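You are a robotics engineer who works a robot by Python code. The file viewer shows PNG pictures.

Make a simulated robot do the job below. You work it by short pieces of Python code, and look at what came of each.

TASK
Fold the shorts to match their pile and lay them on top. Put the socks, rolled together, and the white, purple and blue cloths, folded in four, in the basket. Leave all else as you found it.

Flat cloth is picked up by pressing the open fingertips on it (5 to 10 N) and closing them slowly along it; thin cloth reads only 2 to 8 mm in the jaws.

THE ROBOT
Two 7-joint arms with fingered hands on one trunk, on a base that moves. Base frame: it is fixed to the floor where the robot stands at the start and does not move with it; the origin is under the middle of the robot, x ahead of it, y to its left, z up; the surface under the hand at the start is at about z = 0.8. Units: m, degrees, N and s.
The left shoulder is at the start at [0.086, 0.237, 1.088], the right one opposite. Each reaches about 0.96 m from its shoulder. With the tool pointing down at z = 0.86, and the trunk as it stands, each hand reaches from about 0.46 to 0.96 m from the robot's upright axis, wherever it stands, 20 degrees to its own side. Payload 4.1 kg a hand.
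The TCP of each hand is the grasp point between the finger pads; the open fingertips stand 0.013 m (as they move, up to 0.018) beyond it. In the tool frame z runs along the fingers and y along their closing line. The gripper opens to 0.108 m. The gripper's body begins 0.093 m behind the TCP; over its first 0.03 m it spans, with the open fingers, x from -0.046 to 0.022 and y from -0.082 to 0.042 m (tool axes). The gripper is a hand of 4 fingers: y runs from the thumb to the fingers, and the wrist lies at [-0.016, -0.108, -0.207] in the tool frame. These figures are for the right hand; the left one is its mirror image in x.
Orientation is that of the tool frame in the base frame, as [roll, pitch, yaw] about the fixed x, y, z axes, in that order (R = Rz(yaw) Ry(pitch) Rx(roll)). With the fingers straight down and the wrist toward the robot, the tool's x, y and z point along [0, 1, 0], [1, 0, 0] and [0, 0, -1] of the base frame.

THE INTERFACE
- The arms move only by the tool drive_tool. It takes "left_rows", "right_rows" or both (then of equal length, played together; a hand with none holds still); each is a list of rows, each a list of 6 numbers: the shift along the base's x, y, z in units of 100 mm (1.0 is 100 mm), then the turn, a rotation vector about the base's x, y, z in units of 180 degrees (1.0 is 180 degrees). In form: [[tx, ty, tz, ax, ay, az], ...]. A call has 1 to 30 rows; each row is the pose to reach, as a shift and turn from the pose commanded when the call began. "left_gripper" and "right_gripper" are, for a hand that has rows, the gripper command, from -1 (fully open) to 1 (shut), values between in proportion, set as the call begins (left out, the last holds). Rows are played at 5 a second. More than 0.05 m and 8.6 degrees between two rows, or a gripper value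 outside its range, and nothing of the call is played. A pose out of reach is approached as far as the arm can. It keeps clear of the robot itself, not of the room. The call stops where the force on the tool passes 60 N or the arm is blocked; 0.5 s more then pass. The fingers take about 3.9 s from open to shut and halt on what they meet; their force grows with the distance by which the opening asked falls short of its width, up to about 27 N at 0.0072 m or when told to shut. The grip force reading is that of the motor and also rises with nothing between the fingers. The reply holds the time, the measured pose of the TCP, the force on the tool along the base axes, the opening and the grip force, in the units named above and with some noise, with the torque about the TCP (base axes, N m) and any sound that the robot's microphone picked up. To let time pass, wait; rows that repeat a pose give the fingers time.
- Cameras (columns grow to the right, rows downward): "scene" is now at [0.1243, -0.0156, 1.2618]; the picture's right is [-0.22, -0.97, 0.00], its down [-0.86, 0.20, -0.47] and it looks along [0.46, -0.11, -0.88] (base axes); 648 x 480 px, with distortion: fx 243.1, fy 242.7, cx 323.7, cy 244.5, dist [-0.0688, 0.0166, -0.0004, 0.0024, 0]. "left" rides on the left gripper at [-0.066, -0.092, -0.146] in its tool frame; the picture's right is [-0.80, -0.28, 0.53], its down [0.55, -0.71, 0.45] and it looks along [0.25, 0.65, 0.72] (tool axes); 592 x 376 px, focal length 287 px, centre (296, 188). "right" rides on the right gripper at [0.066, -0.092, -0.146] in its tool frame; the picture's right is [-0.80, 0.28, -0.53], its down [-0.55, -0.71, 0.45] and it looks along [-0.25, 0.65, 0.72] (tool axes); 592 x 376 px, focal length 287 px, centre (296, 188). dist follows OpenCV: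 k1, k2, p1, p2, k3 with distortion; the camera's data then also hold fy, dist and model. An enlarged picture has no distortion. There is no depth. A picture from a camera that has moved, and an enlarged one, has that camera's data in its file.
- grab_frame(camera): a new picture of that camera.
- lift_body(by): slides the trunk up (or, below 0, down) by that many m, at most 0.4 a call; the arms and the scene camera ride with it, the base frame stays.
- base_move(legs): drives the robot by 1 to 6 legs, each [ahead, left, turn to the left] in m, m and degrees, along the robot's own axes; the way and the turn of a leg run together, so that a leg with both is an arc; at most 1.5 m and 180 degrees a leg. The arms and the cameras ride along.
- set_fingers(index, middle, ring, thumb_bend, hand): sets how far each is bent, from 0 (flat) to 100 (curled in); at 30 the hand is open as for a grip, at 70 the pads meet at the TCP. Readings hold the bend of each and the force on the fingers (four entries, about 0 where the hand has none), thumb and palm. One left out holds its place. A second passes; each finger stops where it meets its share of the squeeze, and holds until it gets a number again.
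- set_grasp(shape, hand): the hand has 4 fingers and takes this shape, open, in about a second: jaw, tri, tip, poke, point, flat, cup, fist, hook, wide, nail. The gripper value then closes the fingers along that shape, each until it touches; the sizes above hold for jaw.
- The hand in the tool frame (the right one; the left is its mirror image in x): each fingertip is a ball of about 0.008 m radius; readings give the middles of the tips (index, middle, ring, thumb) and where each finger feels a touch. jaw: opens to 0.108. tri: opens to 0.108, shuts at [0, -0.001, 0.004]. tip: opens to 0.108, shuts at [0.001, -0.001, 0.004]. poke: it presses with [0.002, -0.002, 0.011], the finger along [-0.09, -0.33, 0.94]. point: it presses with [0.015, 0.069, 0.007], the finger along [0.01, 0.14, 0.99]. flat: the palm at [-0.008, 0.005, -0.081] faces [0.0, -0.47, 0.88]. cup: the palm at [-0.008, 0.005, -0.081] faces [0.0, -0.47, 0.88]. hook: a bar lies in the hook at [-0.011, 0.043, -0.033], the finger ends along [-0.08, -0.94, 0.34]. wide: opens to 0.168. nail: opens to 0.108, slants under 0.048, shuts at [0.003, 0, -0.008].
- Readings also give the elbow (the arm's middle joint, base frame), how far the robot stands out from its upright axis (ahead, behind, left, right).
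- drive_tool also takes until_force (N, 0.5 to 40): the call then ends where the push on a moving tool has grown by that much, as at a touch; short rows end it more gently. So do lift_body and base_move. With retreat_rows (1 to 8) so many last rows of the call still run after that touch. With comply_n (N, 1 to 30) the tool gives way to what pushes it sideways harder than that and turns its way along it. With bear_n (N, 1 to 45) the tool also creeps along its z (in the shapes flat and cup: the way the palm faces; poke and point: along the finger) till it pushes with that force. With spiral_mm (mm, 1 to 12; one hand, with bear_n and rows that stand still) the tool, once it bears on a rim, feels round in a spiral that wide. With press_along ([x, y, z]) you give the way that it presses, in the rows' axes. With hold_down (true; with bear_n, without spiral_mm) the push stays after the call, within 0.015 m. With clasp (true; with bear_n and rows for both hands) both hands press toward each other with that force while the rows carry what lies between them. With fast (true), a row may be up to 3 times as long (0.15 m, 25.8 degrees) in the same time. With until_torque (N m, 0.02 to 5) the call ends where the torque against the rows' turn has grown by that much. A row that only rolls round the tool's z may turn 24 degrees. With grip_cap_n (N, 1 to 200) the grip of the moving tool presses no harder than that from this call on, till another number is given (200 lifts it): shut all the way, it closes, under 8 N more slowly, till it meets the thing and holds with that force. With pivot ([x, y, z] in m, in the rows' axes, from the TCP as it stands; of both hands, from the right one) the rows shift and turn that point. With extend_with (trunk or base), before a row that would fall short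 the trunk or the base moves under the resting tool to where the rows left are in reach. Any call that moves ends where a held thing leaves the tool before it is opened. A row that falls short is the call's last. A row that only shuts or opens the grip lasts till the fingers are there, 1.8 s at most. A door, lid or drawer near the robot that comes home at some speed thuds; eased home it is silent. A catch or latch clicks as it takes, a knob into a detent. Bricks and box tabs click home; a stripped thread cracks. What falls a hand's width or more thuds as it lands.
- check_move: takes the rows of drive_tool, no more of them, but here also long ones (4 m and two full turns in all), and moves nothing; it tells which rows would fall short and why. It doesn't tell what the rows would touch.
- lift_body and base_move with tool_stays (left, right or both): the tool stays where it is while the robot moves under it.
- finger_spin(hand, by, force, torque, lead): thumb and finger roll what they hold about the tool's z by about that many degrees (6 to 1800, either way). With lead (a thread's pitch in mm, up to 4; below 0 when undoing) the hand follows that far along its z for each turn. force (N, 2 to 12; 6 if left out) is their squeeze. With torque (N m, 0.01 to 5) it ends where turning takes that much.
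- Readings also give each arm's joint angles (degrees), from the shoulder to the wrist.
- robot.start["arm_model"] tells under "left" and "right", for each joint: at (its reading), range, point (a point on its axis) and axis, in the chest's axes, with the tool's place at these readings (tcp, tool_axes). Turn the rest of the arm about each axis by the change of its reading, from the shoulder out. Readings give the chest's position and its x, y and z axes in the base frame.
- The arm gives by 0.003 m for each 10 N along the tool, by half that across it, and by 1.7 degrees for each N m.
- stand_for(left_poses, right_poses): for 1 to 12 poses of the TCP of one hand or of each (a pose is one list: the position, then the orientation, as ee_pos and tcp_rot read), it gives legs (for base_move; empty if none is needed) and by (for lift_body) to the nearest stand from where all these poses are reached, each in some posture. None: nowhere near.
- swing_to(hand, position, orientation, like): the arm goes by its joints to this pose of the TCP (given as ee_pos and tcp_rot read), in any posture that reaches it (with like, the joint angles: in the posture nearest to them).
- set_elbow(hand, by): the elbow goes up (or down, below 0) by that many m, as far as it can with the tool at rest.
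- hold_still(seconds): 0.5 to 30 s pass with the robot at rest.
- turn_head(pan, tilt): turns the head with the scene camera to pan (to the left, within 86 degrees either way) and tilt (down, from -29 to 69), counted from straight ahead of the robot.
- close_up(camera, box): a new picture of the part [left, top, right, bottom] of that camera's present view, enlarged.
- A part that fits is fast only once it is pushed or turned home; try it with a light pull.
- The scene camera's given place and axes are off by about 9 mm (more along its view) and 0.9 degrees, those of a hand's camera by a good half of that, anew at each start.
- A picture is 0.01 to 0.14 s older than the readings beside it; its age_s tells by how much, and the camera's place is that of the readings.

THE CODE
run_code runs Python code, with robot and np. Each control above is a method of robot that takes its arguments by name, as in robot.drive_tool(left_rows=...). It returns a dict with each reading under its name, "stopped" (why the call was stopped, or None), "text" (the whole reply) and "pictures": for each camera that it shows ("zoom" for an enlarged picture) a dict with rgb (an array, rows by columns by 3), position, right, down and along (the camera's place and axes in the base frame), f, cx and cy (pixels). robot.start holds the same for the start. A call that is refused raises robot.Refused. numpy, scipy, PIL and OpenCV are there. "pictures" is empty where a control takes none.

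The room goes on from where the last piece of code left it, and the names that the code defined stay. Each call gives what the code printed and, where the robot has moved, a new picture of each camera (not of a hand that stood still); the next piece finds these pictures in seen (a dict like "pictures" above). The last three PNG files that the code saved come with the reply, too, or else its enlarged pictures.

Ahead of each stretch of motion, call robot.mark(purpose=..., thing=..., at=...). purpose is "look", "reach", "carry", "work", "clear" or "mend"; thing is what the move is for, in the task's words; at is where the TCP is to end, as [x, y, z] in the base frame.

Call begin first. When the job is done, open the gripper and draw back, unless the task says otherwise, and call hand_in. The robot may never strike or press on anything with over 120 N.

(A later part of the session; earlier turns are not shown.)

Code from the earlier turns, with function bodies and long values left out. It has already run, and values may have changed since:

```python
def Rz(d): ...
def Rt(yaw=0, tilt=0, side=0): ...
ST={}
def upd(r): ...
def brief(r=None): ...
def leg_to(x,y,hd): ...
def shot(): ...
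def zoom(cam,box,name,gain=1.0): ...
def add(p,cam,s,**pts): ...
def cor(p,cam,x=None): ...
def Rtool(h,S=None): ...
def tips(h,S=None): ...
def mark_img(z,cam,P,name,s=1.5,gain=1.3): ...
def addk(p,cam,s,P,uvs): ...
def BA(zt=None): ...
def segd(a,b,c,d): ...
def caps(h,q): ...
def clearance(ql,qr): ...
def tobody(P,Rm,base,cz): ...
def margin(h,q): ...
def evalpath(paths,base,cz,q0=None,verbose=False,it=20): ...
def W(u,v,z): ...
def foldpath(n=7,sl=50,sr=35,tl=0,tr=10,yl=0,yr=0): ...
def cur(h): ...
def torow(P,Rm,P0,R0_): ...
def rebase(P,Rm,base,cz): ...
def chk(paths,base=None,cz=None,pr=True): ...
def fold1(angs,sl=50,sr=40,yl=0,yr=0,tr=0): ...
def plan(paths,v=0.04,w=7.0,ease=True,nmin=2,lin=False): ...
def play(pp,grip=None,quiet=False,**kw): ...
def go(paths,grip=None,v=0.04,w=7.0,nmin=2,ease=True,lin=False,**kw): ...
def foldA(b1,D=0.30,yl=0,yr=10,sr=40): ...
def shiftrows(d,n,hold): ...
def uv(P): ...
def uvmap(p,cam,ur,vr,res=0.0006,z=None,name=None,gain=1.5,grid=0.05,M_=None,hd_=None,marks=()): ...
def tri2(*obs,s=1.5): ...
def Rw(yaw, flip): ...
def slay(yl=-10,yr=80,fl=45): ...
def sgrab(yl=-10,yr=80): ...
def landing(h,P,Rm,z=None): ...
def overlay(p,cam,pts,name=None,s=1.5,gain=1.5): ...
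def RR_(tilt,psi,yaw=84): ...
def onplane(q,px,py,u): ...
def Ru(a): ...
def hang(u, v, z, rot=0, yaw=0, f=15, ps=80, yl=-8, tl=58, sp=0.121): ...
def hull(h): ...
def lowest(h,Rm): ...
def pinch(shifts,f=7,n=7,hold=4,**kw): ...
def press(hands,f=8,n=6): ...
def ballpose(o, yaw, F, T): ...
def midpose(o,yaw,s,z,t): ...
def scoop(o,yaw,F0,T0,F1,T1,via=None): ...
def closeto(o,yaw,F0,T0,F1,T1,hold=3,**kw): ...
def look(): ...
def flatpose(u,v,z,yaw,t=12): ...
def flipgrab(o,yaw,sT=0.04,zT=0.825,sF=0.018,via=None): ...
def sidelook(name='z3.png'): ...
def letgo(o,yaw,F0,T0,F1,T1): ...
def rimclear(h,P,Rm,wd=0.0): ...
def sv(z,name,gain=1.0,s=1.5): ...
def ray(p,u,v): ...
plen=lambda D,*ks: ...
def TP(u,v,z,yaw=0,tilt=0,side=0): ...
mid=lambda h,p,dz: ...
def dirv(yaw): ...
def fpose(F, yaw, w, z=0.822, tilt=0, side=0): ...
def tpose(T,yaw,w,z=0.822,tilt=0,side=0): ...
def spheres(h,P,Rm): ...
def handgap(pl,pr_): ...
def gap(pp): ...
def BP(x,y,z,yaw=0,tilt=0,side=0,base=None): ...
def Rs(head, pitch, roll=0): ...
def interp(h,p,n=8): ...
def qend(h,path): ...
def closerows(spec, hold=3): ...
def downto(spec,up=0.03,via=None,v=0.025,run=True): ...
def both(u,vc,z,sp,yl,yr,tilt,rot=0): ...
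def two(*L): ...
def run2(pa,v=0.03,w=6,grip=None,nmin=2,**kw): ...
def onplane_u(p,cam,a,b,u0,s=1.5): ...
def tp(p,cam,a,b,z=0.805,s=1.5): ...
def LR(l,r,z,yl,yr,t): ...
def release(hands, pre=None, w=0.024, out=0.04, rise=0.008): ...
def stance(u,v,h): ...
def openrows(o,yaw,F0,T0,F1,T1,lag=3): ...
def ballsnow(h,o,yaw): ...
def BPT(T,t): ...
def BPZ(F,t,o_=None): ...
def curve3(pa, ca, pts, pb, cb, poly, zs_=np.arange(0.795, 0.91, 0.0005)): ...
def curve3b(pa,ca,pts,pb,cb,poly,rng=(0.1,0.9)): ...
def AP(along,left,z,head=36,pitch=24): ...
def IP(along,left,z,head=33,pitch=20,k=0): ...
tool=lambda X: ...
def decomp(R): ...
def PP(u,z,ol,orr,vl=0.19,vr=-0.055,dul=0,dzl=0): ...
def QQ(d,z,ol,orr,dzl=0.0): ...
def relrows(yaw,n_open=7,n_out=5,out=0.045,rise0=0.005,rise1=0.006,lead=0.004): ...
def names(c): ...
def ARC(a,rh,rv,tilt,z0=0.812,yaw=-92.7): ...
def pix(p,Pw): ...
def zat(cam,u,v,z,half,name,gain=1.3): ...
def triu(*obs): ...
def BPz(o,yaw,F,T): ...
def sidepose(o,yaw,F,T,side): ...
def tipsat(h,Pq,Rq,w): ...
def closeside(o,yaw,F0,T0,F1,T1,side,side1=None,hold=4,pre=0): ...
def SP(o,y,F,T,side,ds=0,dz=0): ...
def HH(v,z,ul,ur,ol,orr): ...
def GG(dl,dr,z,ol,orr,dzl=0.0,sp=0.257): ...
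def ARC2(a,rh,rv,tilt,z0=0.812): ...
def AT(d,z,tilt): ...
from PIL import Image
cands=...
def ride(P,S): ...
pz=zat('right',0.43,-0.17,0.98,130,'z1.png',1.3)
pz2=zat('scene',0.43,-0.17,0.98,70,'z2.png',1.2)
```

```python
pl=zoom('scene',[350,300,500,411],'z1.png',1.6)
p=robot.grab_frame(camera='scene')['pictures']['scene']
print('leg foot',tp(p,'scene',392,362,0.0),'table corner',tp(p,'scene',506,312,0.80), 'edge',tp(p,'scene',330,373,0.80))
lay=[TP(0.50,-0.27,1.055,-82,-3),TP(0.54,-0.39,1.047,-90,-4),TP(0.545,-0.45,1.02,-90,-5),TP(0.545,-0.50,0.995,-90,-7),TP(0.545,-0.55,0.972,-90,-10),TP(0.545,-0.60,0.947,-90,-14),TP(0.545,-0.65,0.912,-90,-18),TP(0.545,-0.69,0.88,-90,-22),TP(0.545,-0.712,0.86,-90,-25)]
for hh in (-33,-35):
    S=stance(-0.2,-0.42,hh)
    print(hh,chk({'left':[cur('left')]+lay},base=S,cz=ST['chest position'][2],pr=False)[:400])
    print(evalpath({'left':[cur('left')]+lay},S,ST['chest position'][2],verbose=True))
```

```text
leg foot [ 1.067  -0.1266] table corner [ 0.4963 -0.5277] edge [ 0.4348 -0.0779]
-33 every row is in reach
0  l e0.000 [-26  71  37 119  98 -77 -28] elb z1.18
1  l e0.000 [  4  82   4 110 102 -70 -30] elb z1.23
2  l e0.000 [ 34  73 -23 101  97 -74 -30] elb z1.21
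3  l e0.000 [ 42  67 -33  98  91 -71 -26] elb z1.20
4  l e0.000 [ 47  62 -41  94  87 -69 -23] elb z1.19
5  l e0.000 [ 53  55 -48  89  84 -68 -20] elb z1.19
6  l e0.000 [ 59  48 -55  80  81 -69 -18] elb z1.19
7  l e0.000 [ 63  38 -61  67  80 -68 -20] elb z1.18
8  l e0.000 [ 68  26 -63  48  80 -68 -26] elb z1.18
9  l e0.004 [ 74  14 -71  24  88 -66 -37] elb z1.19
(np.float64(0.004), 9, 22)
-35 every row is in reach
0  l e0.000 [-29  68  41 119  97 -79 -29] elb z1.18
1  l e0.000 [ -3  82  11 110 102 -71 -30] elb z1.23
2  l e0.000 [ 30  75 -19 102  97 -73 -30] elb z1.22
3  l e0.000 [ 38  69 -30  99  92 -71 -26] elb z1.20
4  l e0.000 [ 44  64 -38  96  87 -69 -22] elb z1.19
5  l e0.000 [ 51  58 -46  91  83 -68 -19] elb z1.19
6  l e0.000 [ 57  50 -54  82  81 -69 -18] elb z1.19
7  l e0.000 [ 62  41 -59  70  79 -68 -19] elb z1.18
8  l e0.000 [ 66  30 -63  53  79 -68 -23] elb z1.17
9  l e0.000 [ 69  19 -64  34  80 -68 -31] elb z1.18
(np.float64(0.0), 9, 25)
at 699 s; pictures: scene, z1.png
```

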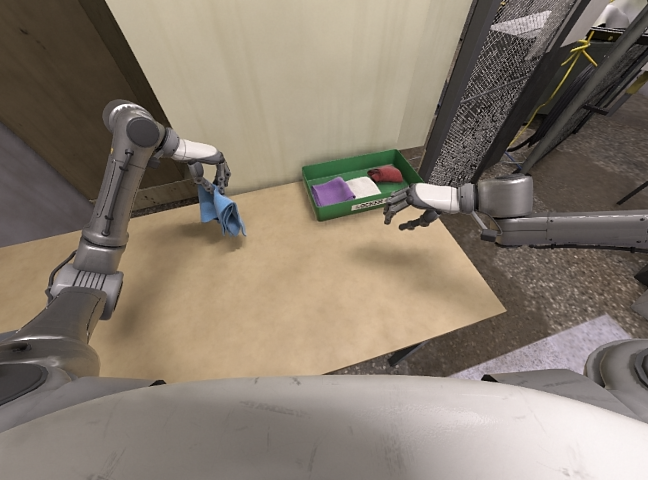

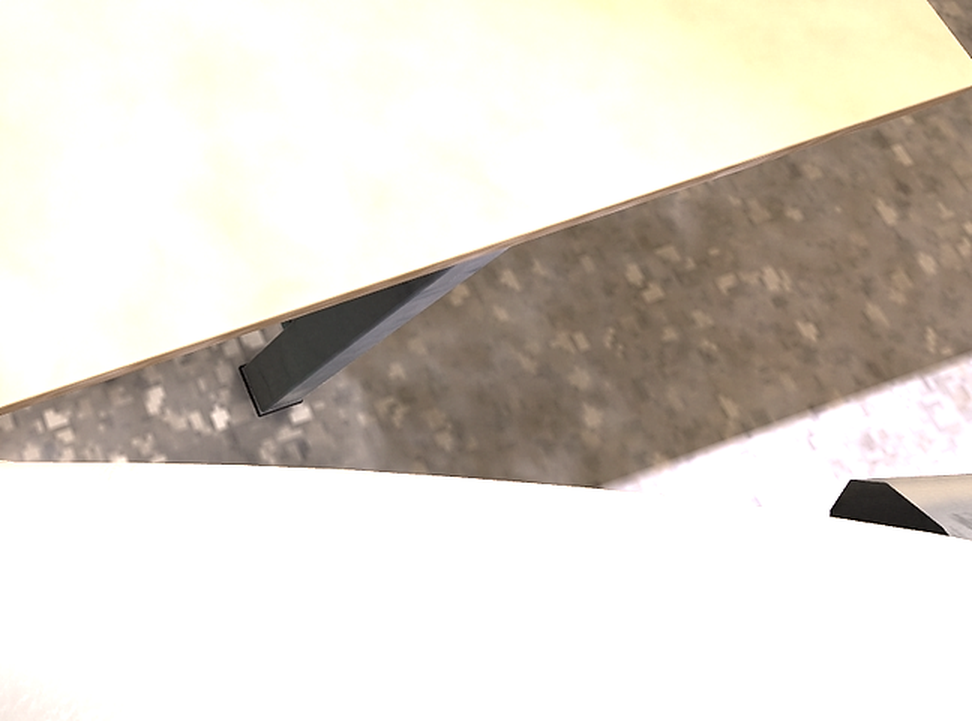

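```python
print('leg foot near-left corner',tp(pl,'scene',258,415,0.0),'near-right',tp(pl,'scene',302,402,0.0),'far-left',tp(pl,'scene',238,367,0.0),'table edge',tp(pl,'scene',510,243,0.80))
```

```text
leg foot near-left corner [-0.0156 -0.6932] near-right [-0.0172 -0.7362] far-left [ 0.0261 -0.6929] table edge [-0.0435 -0.6201]
at 699 s; pictures: none, as the robot has not moved
```

```python
S=stance(-0.2,-0.42,-35)
r=robot.base_move(legs=[leg_to(*S)],tool_stays='left'); upd(r); brief(r)
print(uv(cur('left')[0]),decomp(cur('left')[1]),S)
pz2=zat('scene',0.56,-0.64,0.83,80,'z2.png',1.1)
pz=zat('scene',0.43,-0.17,0.98,80,'z1.png',1.2)
```

```text
t 703.6 stop=None base [-0.0359, -0.1895, -40.7] chest z 1.281
 left p[0.6208, 0.0026, 1.0499] r[-177.0, 0.3, 11.8] F[1.4, 0.6, -1.6] w0.0000 g27.2 ff[0.1, 0.1, 0.1, 0.0, 0.1, 0.0] q[-10, 52, 45, 121, 87, -104, -27]
 right p[0.2337, -0.6622, 1.0201] r[152.3, 0.0, 120.4] F[1.1, 0.8, 0.6] w0.0269 g0.0 ff[0.0, 0.0, 0.0, 0.0, 0.1, 0.1] q[57, 83, -91, 121, 8, 15, 56]
[ 0.4362 -0.1597  1.0499] (array([-72.4,  -3. ,  -0.3]), np.float64(3.889361049169931e-09)) (-0.038419786582595095, -0.19203863827150178, -40.8)
at 704 s; pictures: scene, right, left, z2.png, z1.png
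```

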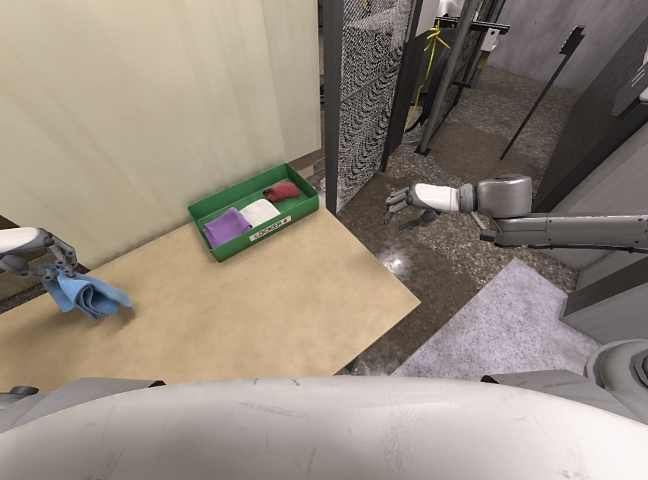

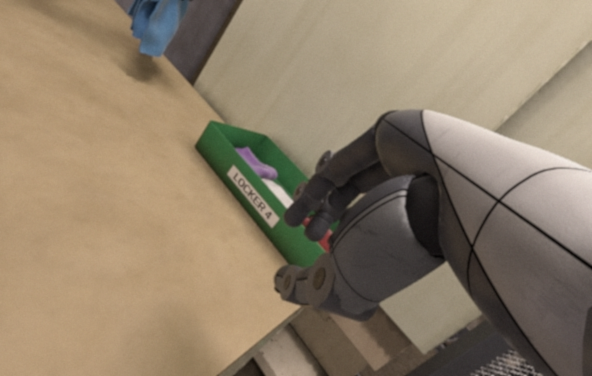

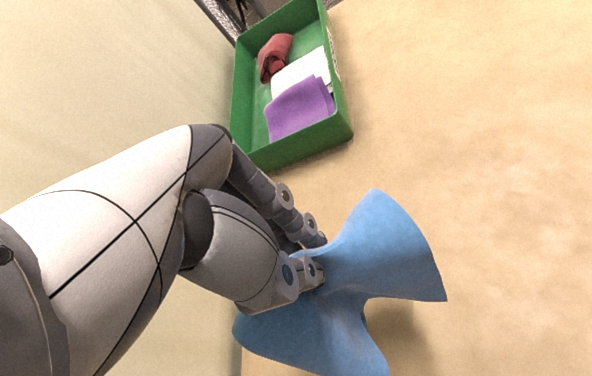

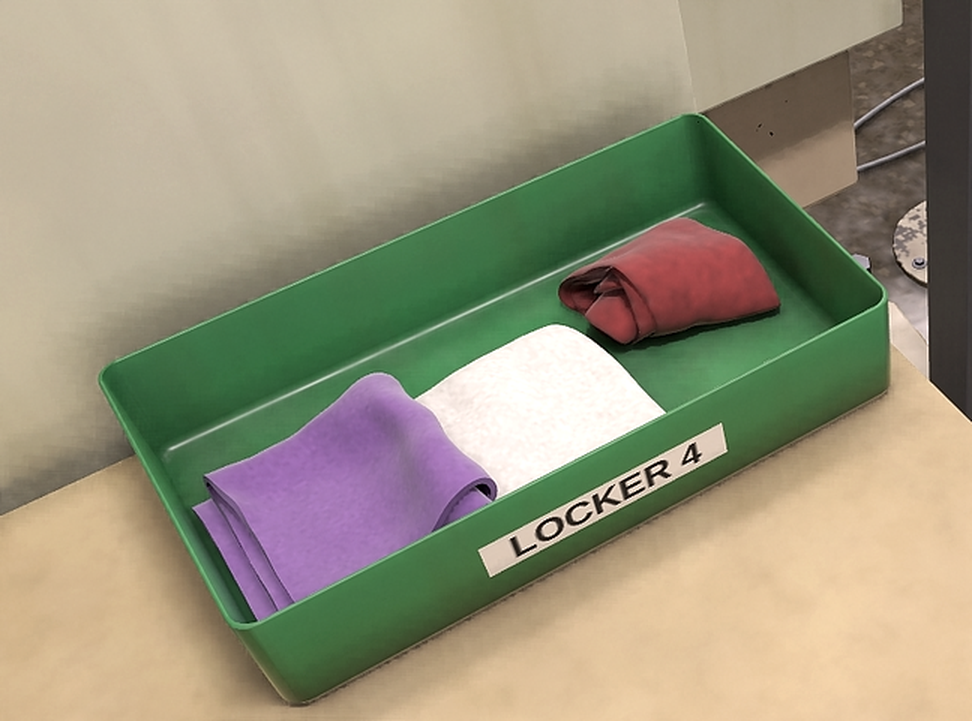

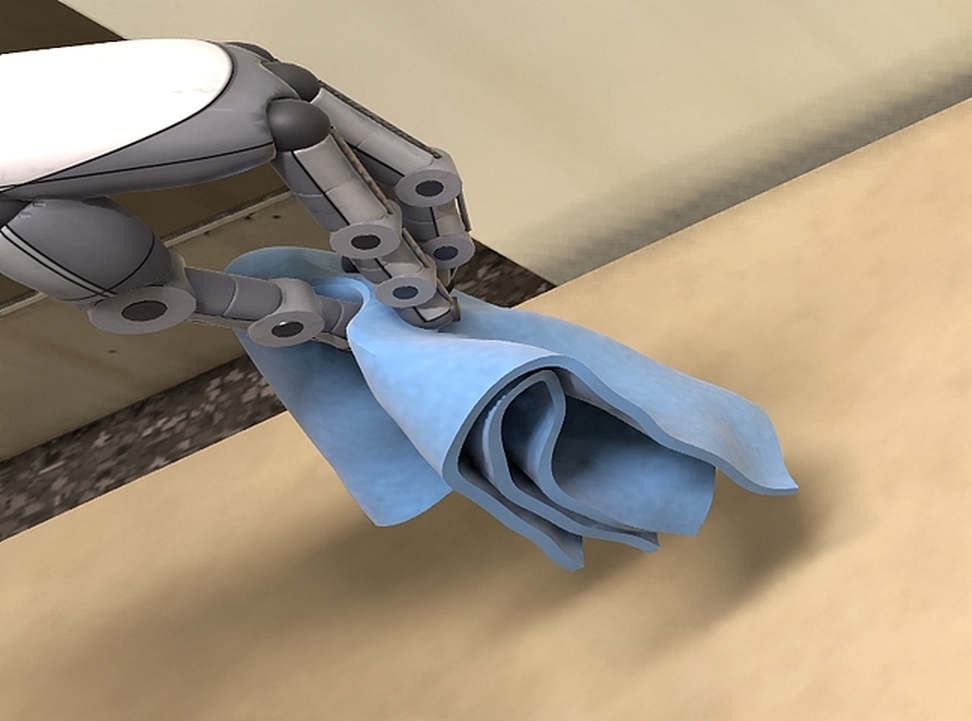

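```python
for n,a,b,z in (('rim NL',237,627,.88),('rim NR',886,303,.88),('rim FL',102,378,.88),('rim FR',695,113,.88),('purple far fold',385,375,.865),('purple near fold',495,488,.85),('white far right',570,328,.82),('white right near',665,410,.815),('sock NL',625,343,.81),('sock FL',562,290,.825),('sock NR',780,308,.81)):
    print(n,tp(pz2,'scene',a,b,z))
lay=[TP(0.50,-0.27,1.055,-82,-3),TP(0.54,-0.39,1.047,-90,-4),TP(0.545,-0.45,1.02,-90,-5),TP(0.545,-0.50,0.995,-90,-7),TP(0.545,-0.55,0.972,-90,-10),TP(0.545,-0.60,0.947,-90,-14),TP(0.545,-0.65,0.912,-90,-18),TP(0.545,-0.69,0.88,-90,-22),TP(0.545,-0.712,0.86,-90,-25)]
pp=plan({'left':lay},v=0.03,w=6); print(len(pp['left']),chk(pp,pr=False)[:300],gap(pp),evalpath(pp,ST['robot x, y, heading'],ST['chest position'][2]))
print(np.round([uv(t) for t in tips('left')],3))
```

```text
rim NL [ 0.4495 -0.4382]
rim NR [ 0.4436 -0.8465]
rim FL [ 0.6727 -0.4382]
rim FR [ 0.678  -0.8506]
purple far fold [ 0.5895 -0.5767]
purple near fold [ 0.4817 -0.5929]
white far right [ 0.6055 -0.7004]
white right near [ 0.5073 -0.7154]
sock NL [ 0.581  -0.7264]
sock FL [ 0.6362 -0.7118]
sock NR [ 0.5465 -0.8277]
23 every row is in reach 0.342 (np.float64(0.0), 9, 26)
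[[ 0.428 -0.168  1.045]
 [ 0.447 -0.165  1.044]
 [ 0.463 -0.152  1.05 ]
 [ 0.432 -0.146  1.047]]
at 705 s; pictures: scene
```

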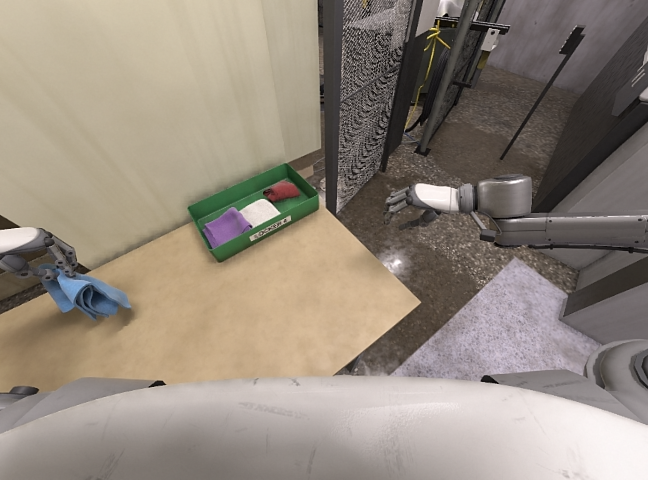

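```python
r=run2({'left':lay[:5]+[TP(0.545,-0.615,0.938,-90,-15)]},v=0.028,w=6)
print(uv(cur('left')[0]),decomp(cur('left')[1]))
pz2=zat('scene',0.54,-0.60,0.88,65,'z2.png',1.1)
pz=zat('right',0.54,-0.60,0.88,110,'z1.png',1.3)
```

```text
every row is in reach gap 0.413 (np.float64(0.0), 9, 26)
t 709.9 stop=None base [-0.0359, -0.1895, -40.7] chest z 1.280
 left p[0.6821, -0.4618, 0.9381] r[-165.0, -0.1, -6.1] F[0.8, 0.5, 1.3] w0.0000 g26.6 ff[0.0, 0.0, 0.0, 0.0, 0.0, 0.0] q[47, 35, -28, 80, 61, -87, -23]
 right p[0.2328, -0.6629, 1.0201] r[152.3, 0.0, 120.4] F[1.0, 1.6, -0.2] w0.0269 g0.0 ff[0.0, 0.1, 0.0, 0.0, 0.0, 0.1] q[57, 83, -90, 122, 8, 15, 56]
[ 0.5441 -0.6156  0.9381] (array([-90.3, -15. ,   0.1]), np.float64(3.7552078054914595e-12))
at 710 s; pictures: scene, left, z2.png, z1.png
```

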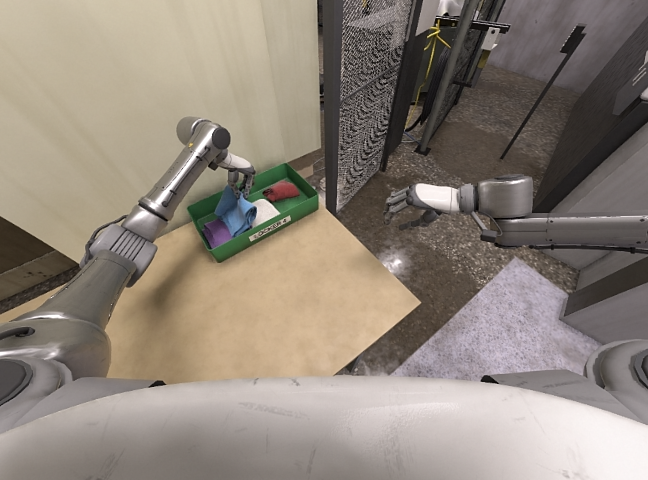

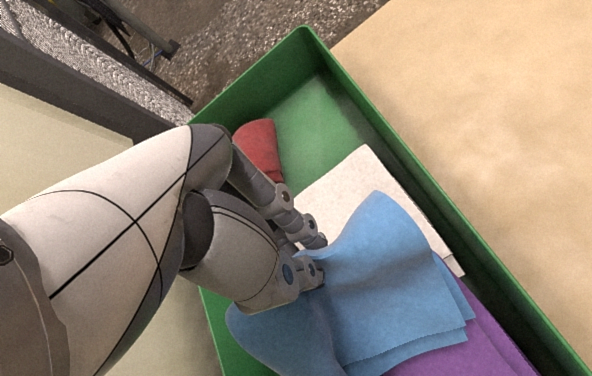

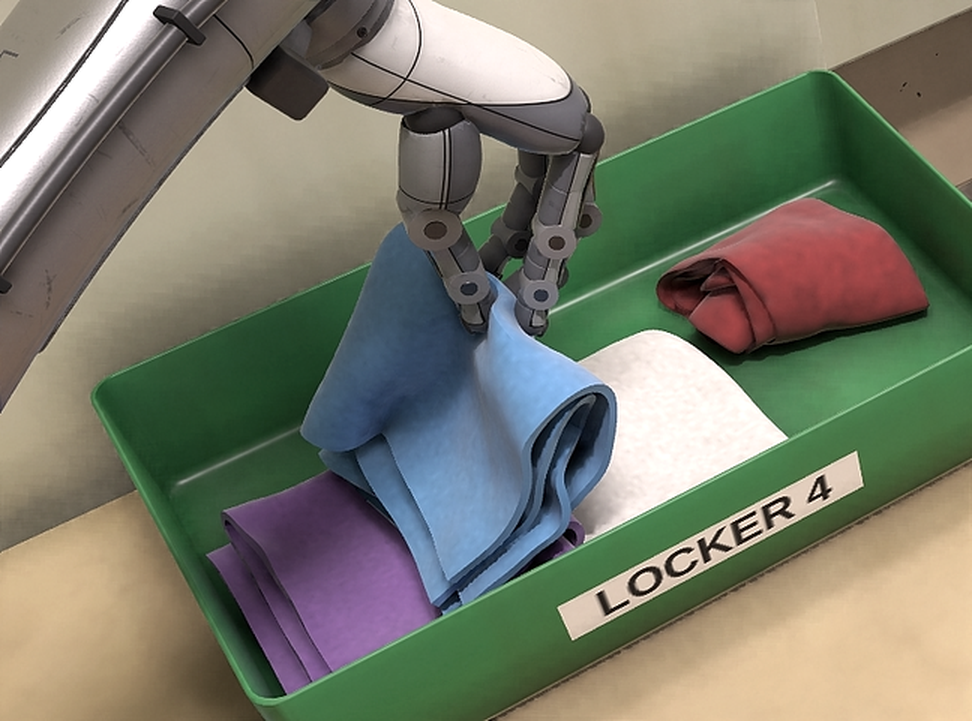

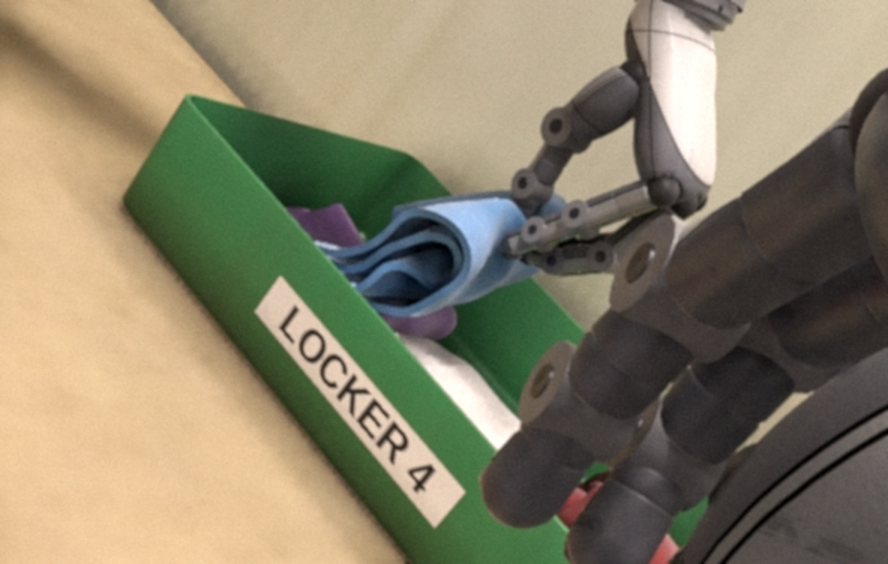

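```python
r=run2({'left':[TP(0.545,-0.655,0.909,-90,-18),TP(0.545,-0.692,0.879,-90,-22),TP(0.545,-0.714,0.858,-90,-26)]},v=0.022,w=5)
print(uv(cur('left')[0]),decomp(cur('left')[1]))
pz2=zat('scene',0.54,-0.65,0.86,60,'z2.png',1.1)
pz=zat('right',0.54,-0.65,0.87,110,'z1.png',1.3)
print(np.round([uv(t) for t in tips('left')],3))
```

```text
every row is in reach gap 0.341 (np.float64(0.0), 9, 21)
t 712.6 stop=None base [-0.0359, -0.1895, -40.7] chest z 1.280
 left p[0.6756, -0.5622, 0.8572] r[-154.2, 0.4, -5.2] F[0.4, -0.3, 0.6] w0.0000 g27.2 ff[0.1, 0.0, 0.0, 0.1, 0.0, 0.1] q[67, 14, -41, 28, 59, -74, -35]
 right p[0.2327, -0.663, 1.0202] r[152.3, 0.0, 120.4] F[0.8, 1.3, -0.7] w0.0269 g0.2 ff[0.1, 0.1, 0.0, 0.1, 0.0, 0.0] q[57, 83, -90, 122, 8, 15, 56]
[ 0.5478 -0.7161  0.8572] (array([-89.4, -25.8,  -0.4]), np.float64(1.1061132646770906e-10))
[[ 0.538 -0.718  0.852]
 [ 0.558 -0.718  0.849]
 [ 0.576 -0.717  0.857]
 [ 0.548 -0.702  0.86 ]]
at 713 s; pictures: scene, left, z2.png, z1.png
```

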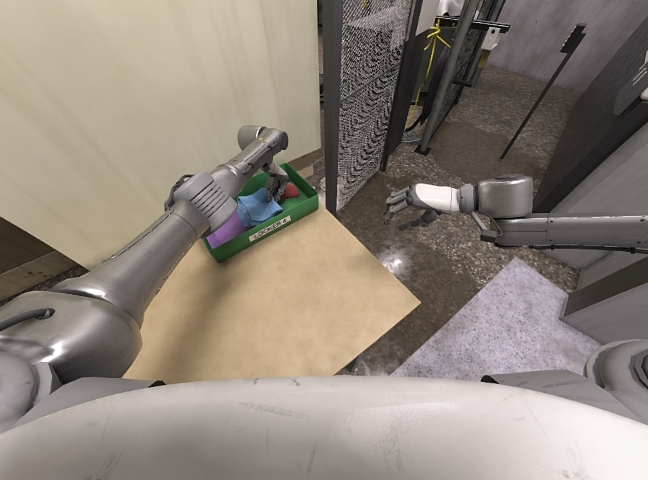

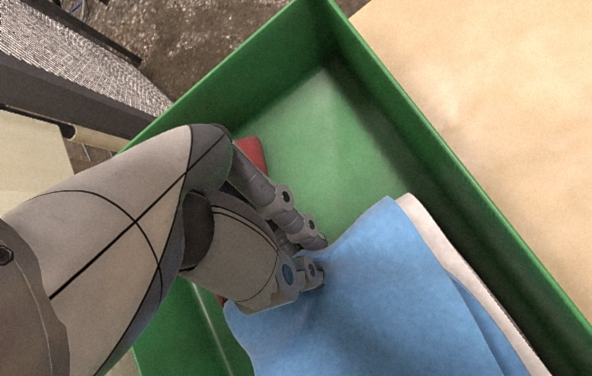

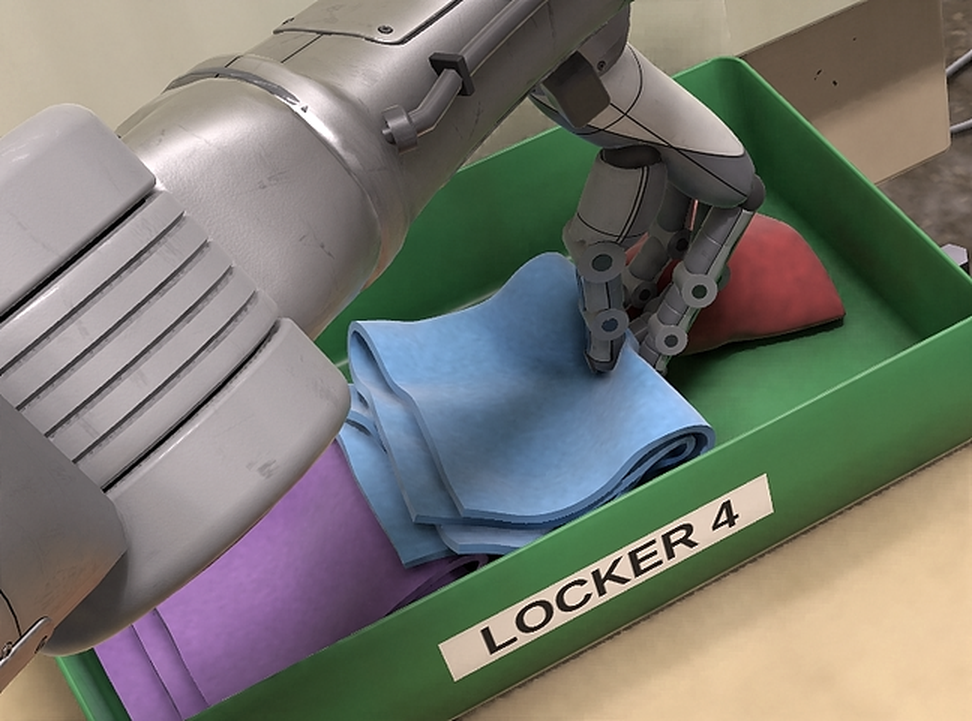

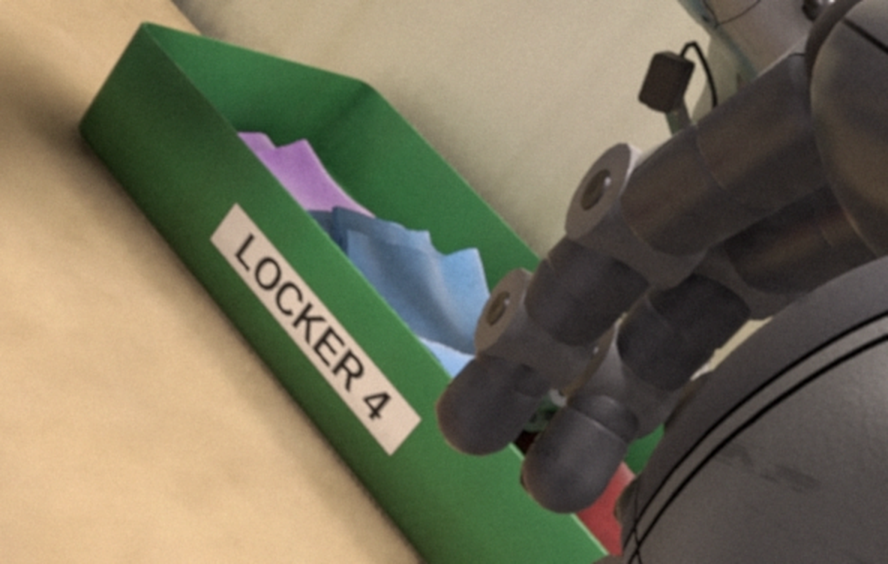

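```python
for a,b in (((478,250),(353,323)),((428,232),(400,385)),((335,208),(403,565)),((345,228),(460,515))):
    print(triu((pz,'right',*a),(pz2,'scene',*b)))
for n,a,b,z in (('fold near',712,435,.845),('fold far',550,255,.86),('top layer near free',460,515,.86),('lowest near free',403,565,.85),('far free',353,323,.885)):
    print(n,tp(pz2,'scene',a,b,z))
pl=zoom('left',[180,120,592,376],'z3.png',1.3)
```

```text
(array([ 0.6323, -0.6158,  0.8653]), np.float64(2.4))
(array([ 0.5663, -0.6118,  0.8757]), np.float64(2.0))
(array([ 0.4988, -0.5774,  0.8592]), np.float64(16.9))
(array([ 0.4918, -0.6024,  0.8668]), np.float64(2.3))
fold near [ 0.485  -0.7199]
fold far [ 0.6222 -0.7124]
top layer near free [ 0.4965 -0.6027]
lowest near free [ 0.495  -0.5718]
far free [ 0.607  -0.6107]
at 717 s; pictures: z3.png
```

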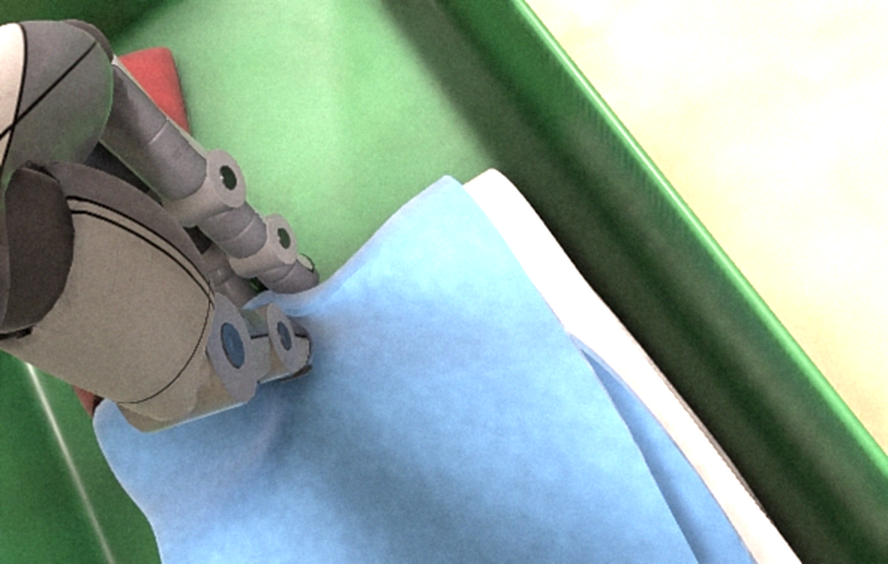

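```python
o=uv(cur('left')[0])[:2]
F0,T0=ballsnow('left',o,-90); print(F0,T0)
zF=0.8515
rows,w1=openrows(o,-90,(-0.001,zF),(0.013,zF+0.0075),(-0.038,zF+0.0075),(0.012,zF+0.0135),lag=3)
Pl,Rl=rows[-1][0],rows[-1][1]
rise=[(Pl+np.array([0,0,dz]),Rl) for dz in (0.004,0.012,0.024,0.04)]
pp={'left':[(a[0],a[1]) for a in rows]+rise}
print(w1,len(pp['left']),[ (np.round(uv(a[0]),3).tolist(),np.round(decomp(a[1])[0][1],1)) for a in pp['left']])
t=chk(pp,pr=False); print(t[:300],evalpath(pp,ST['robot x, y, heading'],ST['chest position'][2]))
if 'every' in t:
    robot.mark(purpose='clear',thing='blue cloth',at=[float(x) for x in W(0.40,-0.56,1.03)])
    r=play(pp,grip={'left':w1})
    pz2=zat('scene',0.54,-0.65,0.86,60,'z2.png',1.1)
```

```text
(-0.0018000000000000238, 0.85025) (0.013899999999999912, 0.8601)
0.03485871324805669 13 [([0.548, -0.712, 0.858], np.float64(-28.2)), ([0.548, -0.712, 0.858], np.float64(-28.2)), ([0.548, -0.712, 0.858], np.float64(-28.2)), ([0.548, -0.714, 0.86], np.float64(-19.9)), ([0.548, -0.717, 0.861], np.float64(-15.1)), ([0.548, -0.72, 0.862], np.float64(-11.9)), ([0.548, -0.723, 0.863], np.float64(-9.7)), ([0.548, -0.726, 0.864], np.float64(-8.1)), ([0.548, -0.73, 0.866], np.float64(-6.8)), ([0.548, -0.73, 0.87], np.float64(-6.8)), ([0.548, -0.73, 0.878], np.float64(-6.8)), ([0.548, -0.73, 0.89], np.float64(-6.8)), ([0.548, -0.73, 0.906], np.float64(-6.8))]
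every row is in reach (np.float64(0.007), 9, 25)
t 721.2 stop=None base [-0.0359, -0.1895, -40.7] chest z 1.281
 left p[0.6721, -0.5736, 0.9062] r[-172.8, -0.7, -5.9] F[1.2, 0.6, -1.4] w0.0333 g0.0 ff[0.0, 0.0, 0.0, 0.0, 0.1, 0.0] q[53, 23, -28, 62, 56, -75, -29]
 right p[0.2324, -0.6633, 1.02] r[152.2, 0.0, 120.4] F[2.1, 0.6, -0.2] w0.0269 g0.1 ff[0.1, 0.1, 0.1, 0.0, 0.0, 0.1] q[57, 83, -90, 122, 8, 15, 56]
at 721 s; pictures: scene, left, z2.png
```

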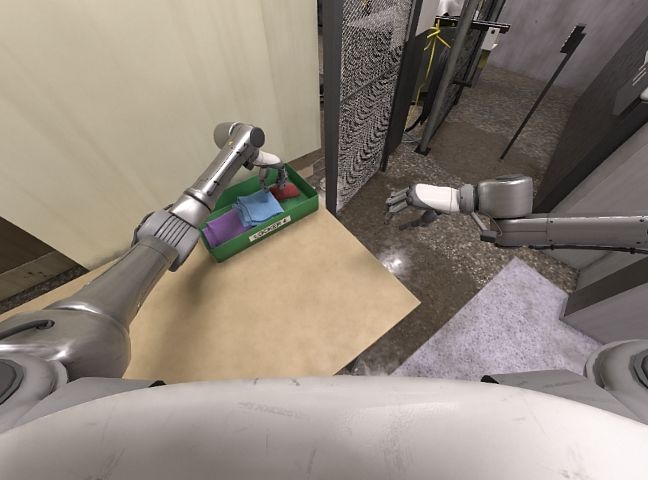

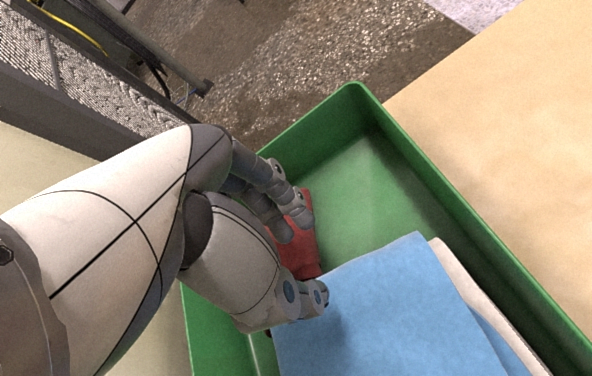

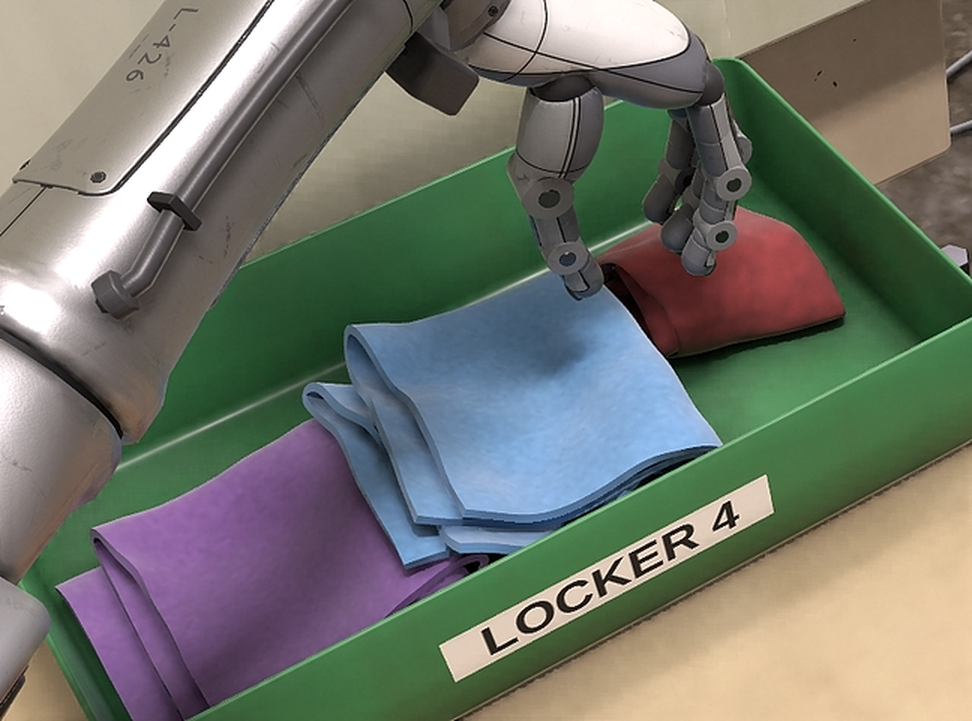

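```python
pa={'left':[TP(0.535,-0.70,0.965,-89,-5),TP(0.47,-0.58,1.03,-82,0),TP(0.36,-0.43,1.06,-70,5)]}
pa['right']=[cur('right')]*3
r=run2(pa,v=0.035,w=6,grip={'left':0.108,'right':0.108})
pz2=zat('scene',0.56,-0.645,0.84,80,'z2.png',1.1)
```

```text
every row is in reach gap 0.361 (np.float64(0.02), np.float64(0.353), 2)
t 726.0 stop=None base [-0.0359, -0.1895, -40.7] chest z 1.281
 left p[0.5178, -0.258, 1.0602] r[174.7, 0.4, 14.0] F[1.2, 0.5, -1.0] w0.1037 g0.0 ff[0.0, 0.0, 0.1, 0.0, 0.1, 0.1] q[105, 104, -136, 144, 33, -21, 56]
 right p[0.2332, -0.6622, 1.0203] r[152.3, 0.0, 120.4] F[0.3, 0.7, 0.9] w0.1057 g0.2 ff[0.1, 0.0, 0.1, 0.0, 0.1, 0.1] q[57, 83, -90, 122, 8, 15, 56]
at 726 s; pictures: scene, right, left, z2.png
```

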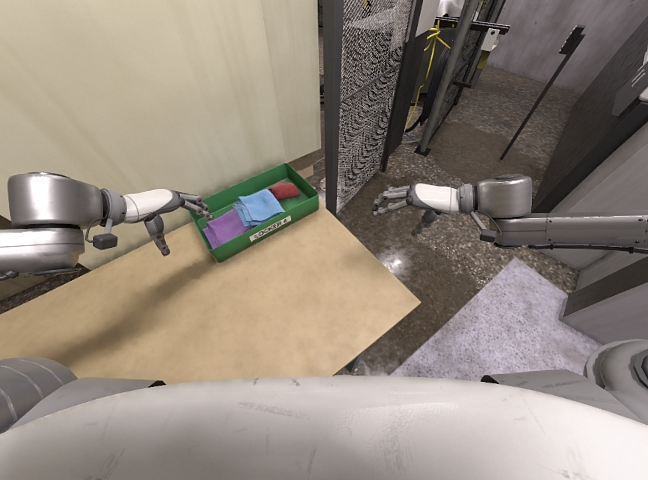

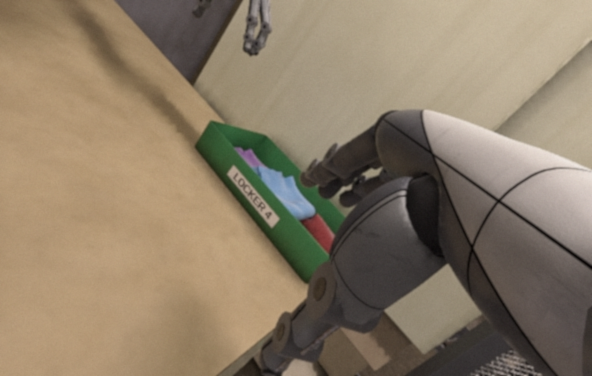

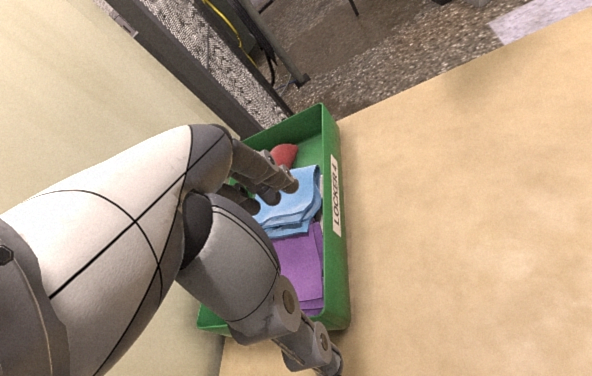

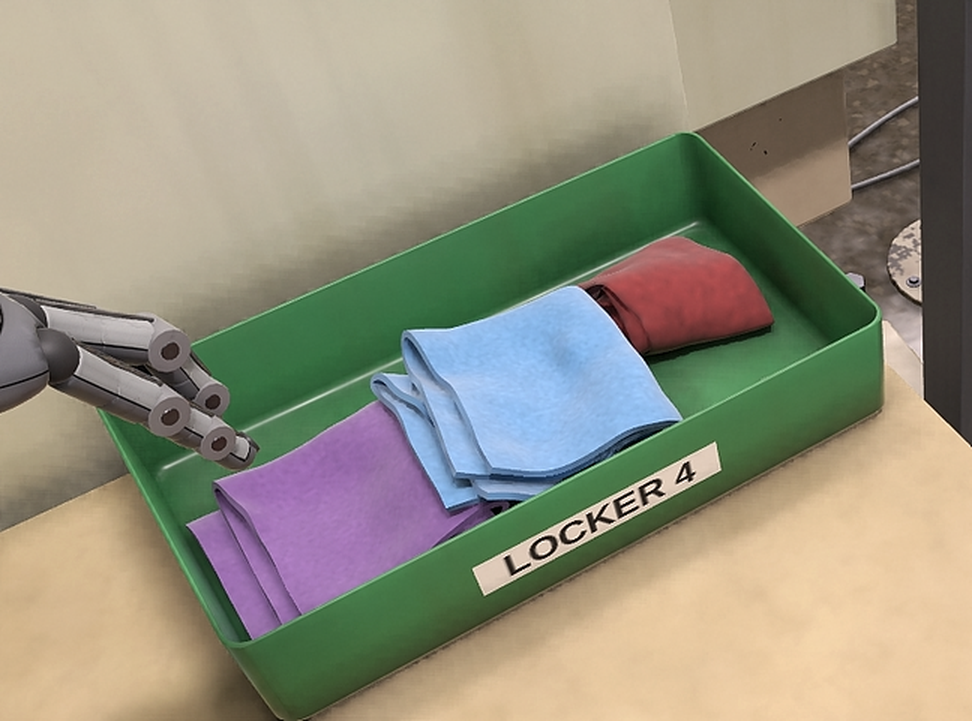

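```python
pl=zat('left',0.56,-0.645,0.84,130,'z3.png',1.1)
print(ST['head pan, tilt'],uv(ST['left_elbow']))
robot.mark(purpose='look',thing='shorts on their pile',at=[float(x) for x in cur('left')[0]])
r=robot.turn_head(pan=80,tilt=32); upd(r); brief(r)
p=robot.grab_frame(camera='scene')['pictures']['scene']
Image.fromarray(p['rgb']).resize((1296,960),Image.LANCZOS).save('s0.png')
pz2=zat('scene',0.145,0.625,0.85,60,'z2.png',1.3)
```

```text
[-0.1, 54.9] [ 0.2589 -0.0055  1.409 ]
t 728.0 stop=None base [-0.0359, -0.1895, -40.7] chest z 1.281
 left p[0.5179, -0.2582, 1.0601] r[174.8, 0.4, 14.0] F[1.3, 0.6, -1.9] w0.1037 g0.0 ff[0.0, 0.0, 0.0, 0.1, 0.0, 0.1] q[105, 104, -136, 144, 33, -22, 55]
 right p[0.2333, -0.6624, 1.0202] r[152.3, 0.0, 120.4] F[0.4, 0.5, -0.3] w0.1057 g0.0 ff[0.1, 0.0, 0.0, 0.1, 0.0, 0.0] q[57, 83, -90, 122, 8, 15, 56]
at 728 s; pictures: scene, z3.png, s0.png, z2.png
```

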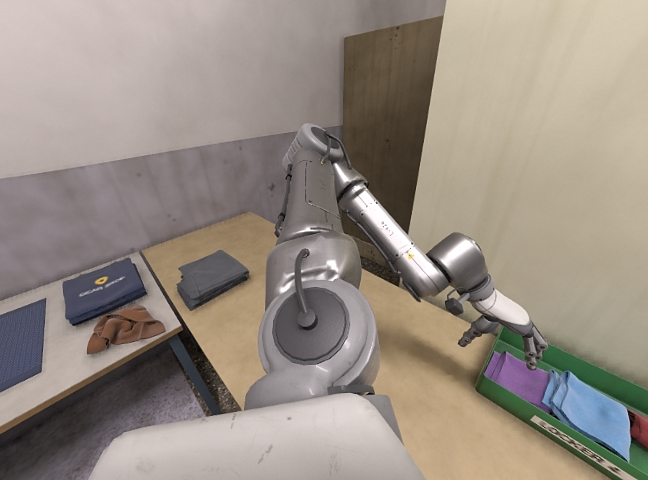

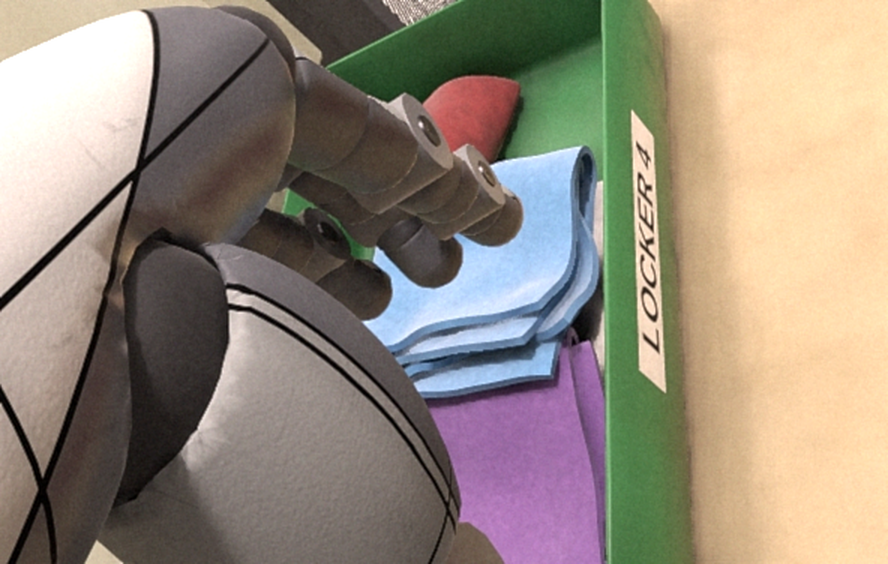

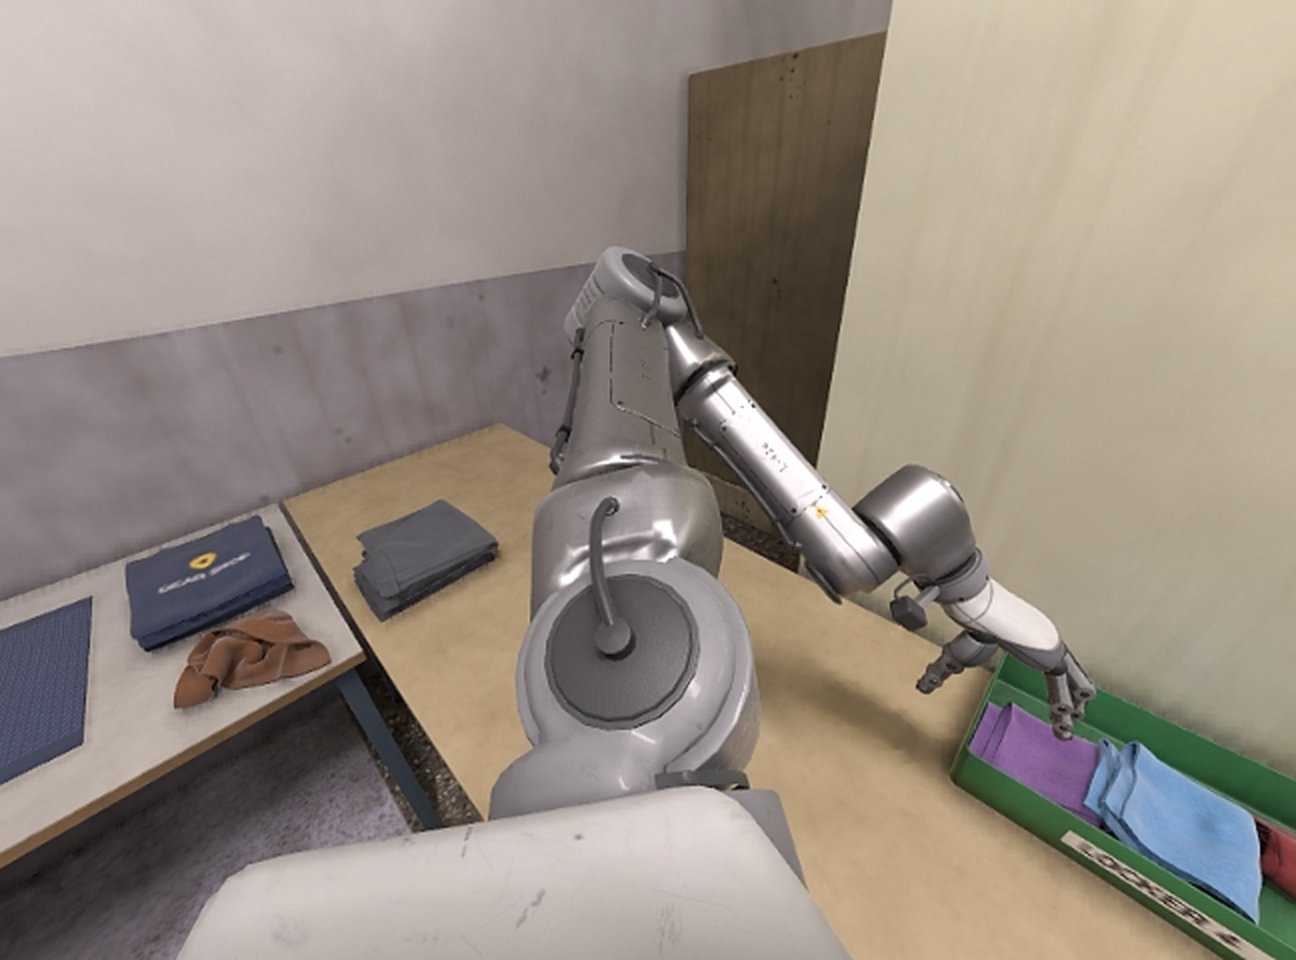

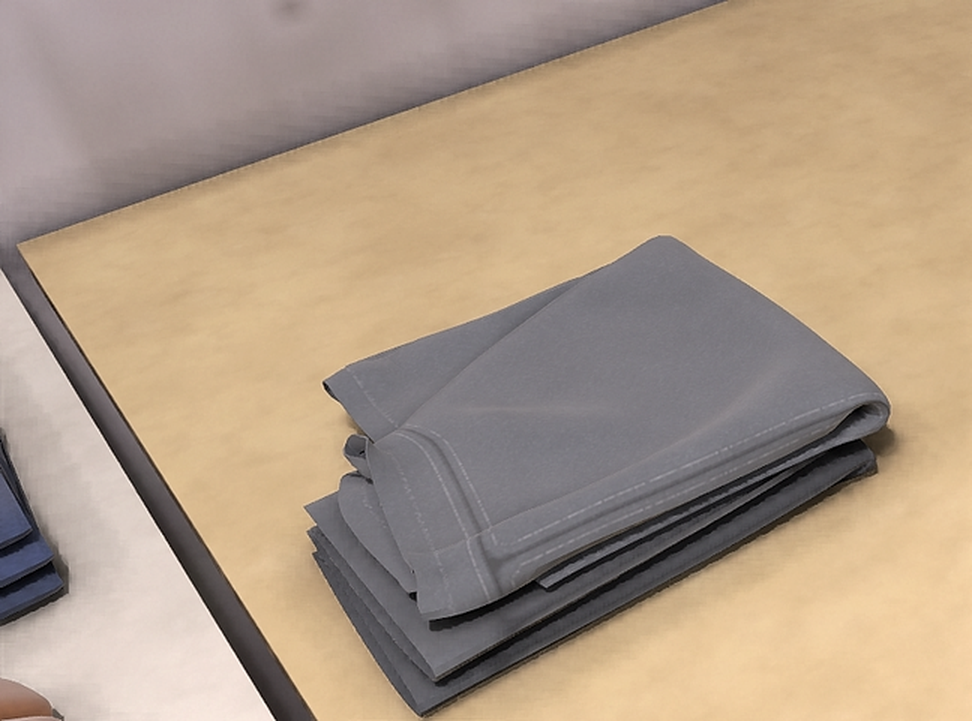

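```python
ps=robot.start['pictures']['scene']
Image.fromarray(ps['rgb']).resize((1296,960),Image.LANCZOS).save('s0.png')
pz2=zat('scene',0.56,-0.60,0.84,95,'z2.png',1.1)
for n,a,b,z in (('pile near right',422,714,.803),):
    pass
print(ST['left_gripper_width'],ST['right_gripper_width'],uv(cur('left')[0]),uv(cur('right')[0]))
```

```text
0.1037 0.1057 [ 0.3602 -0.4296  1.0601] [ 0.1179 -0.8605  1.0202]
at 728 s; pictures: s0.png, z2.png
```

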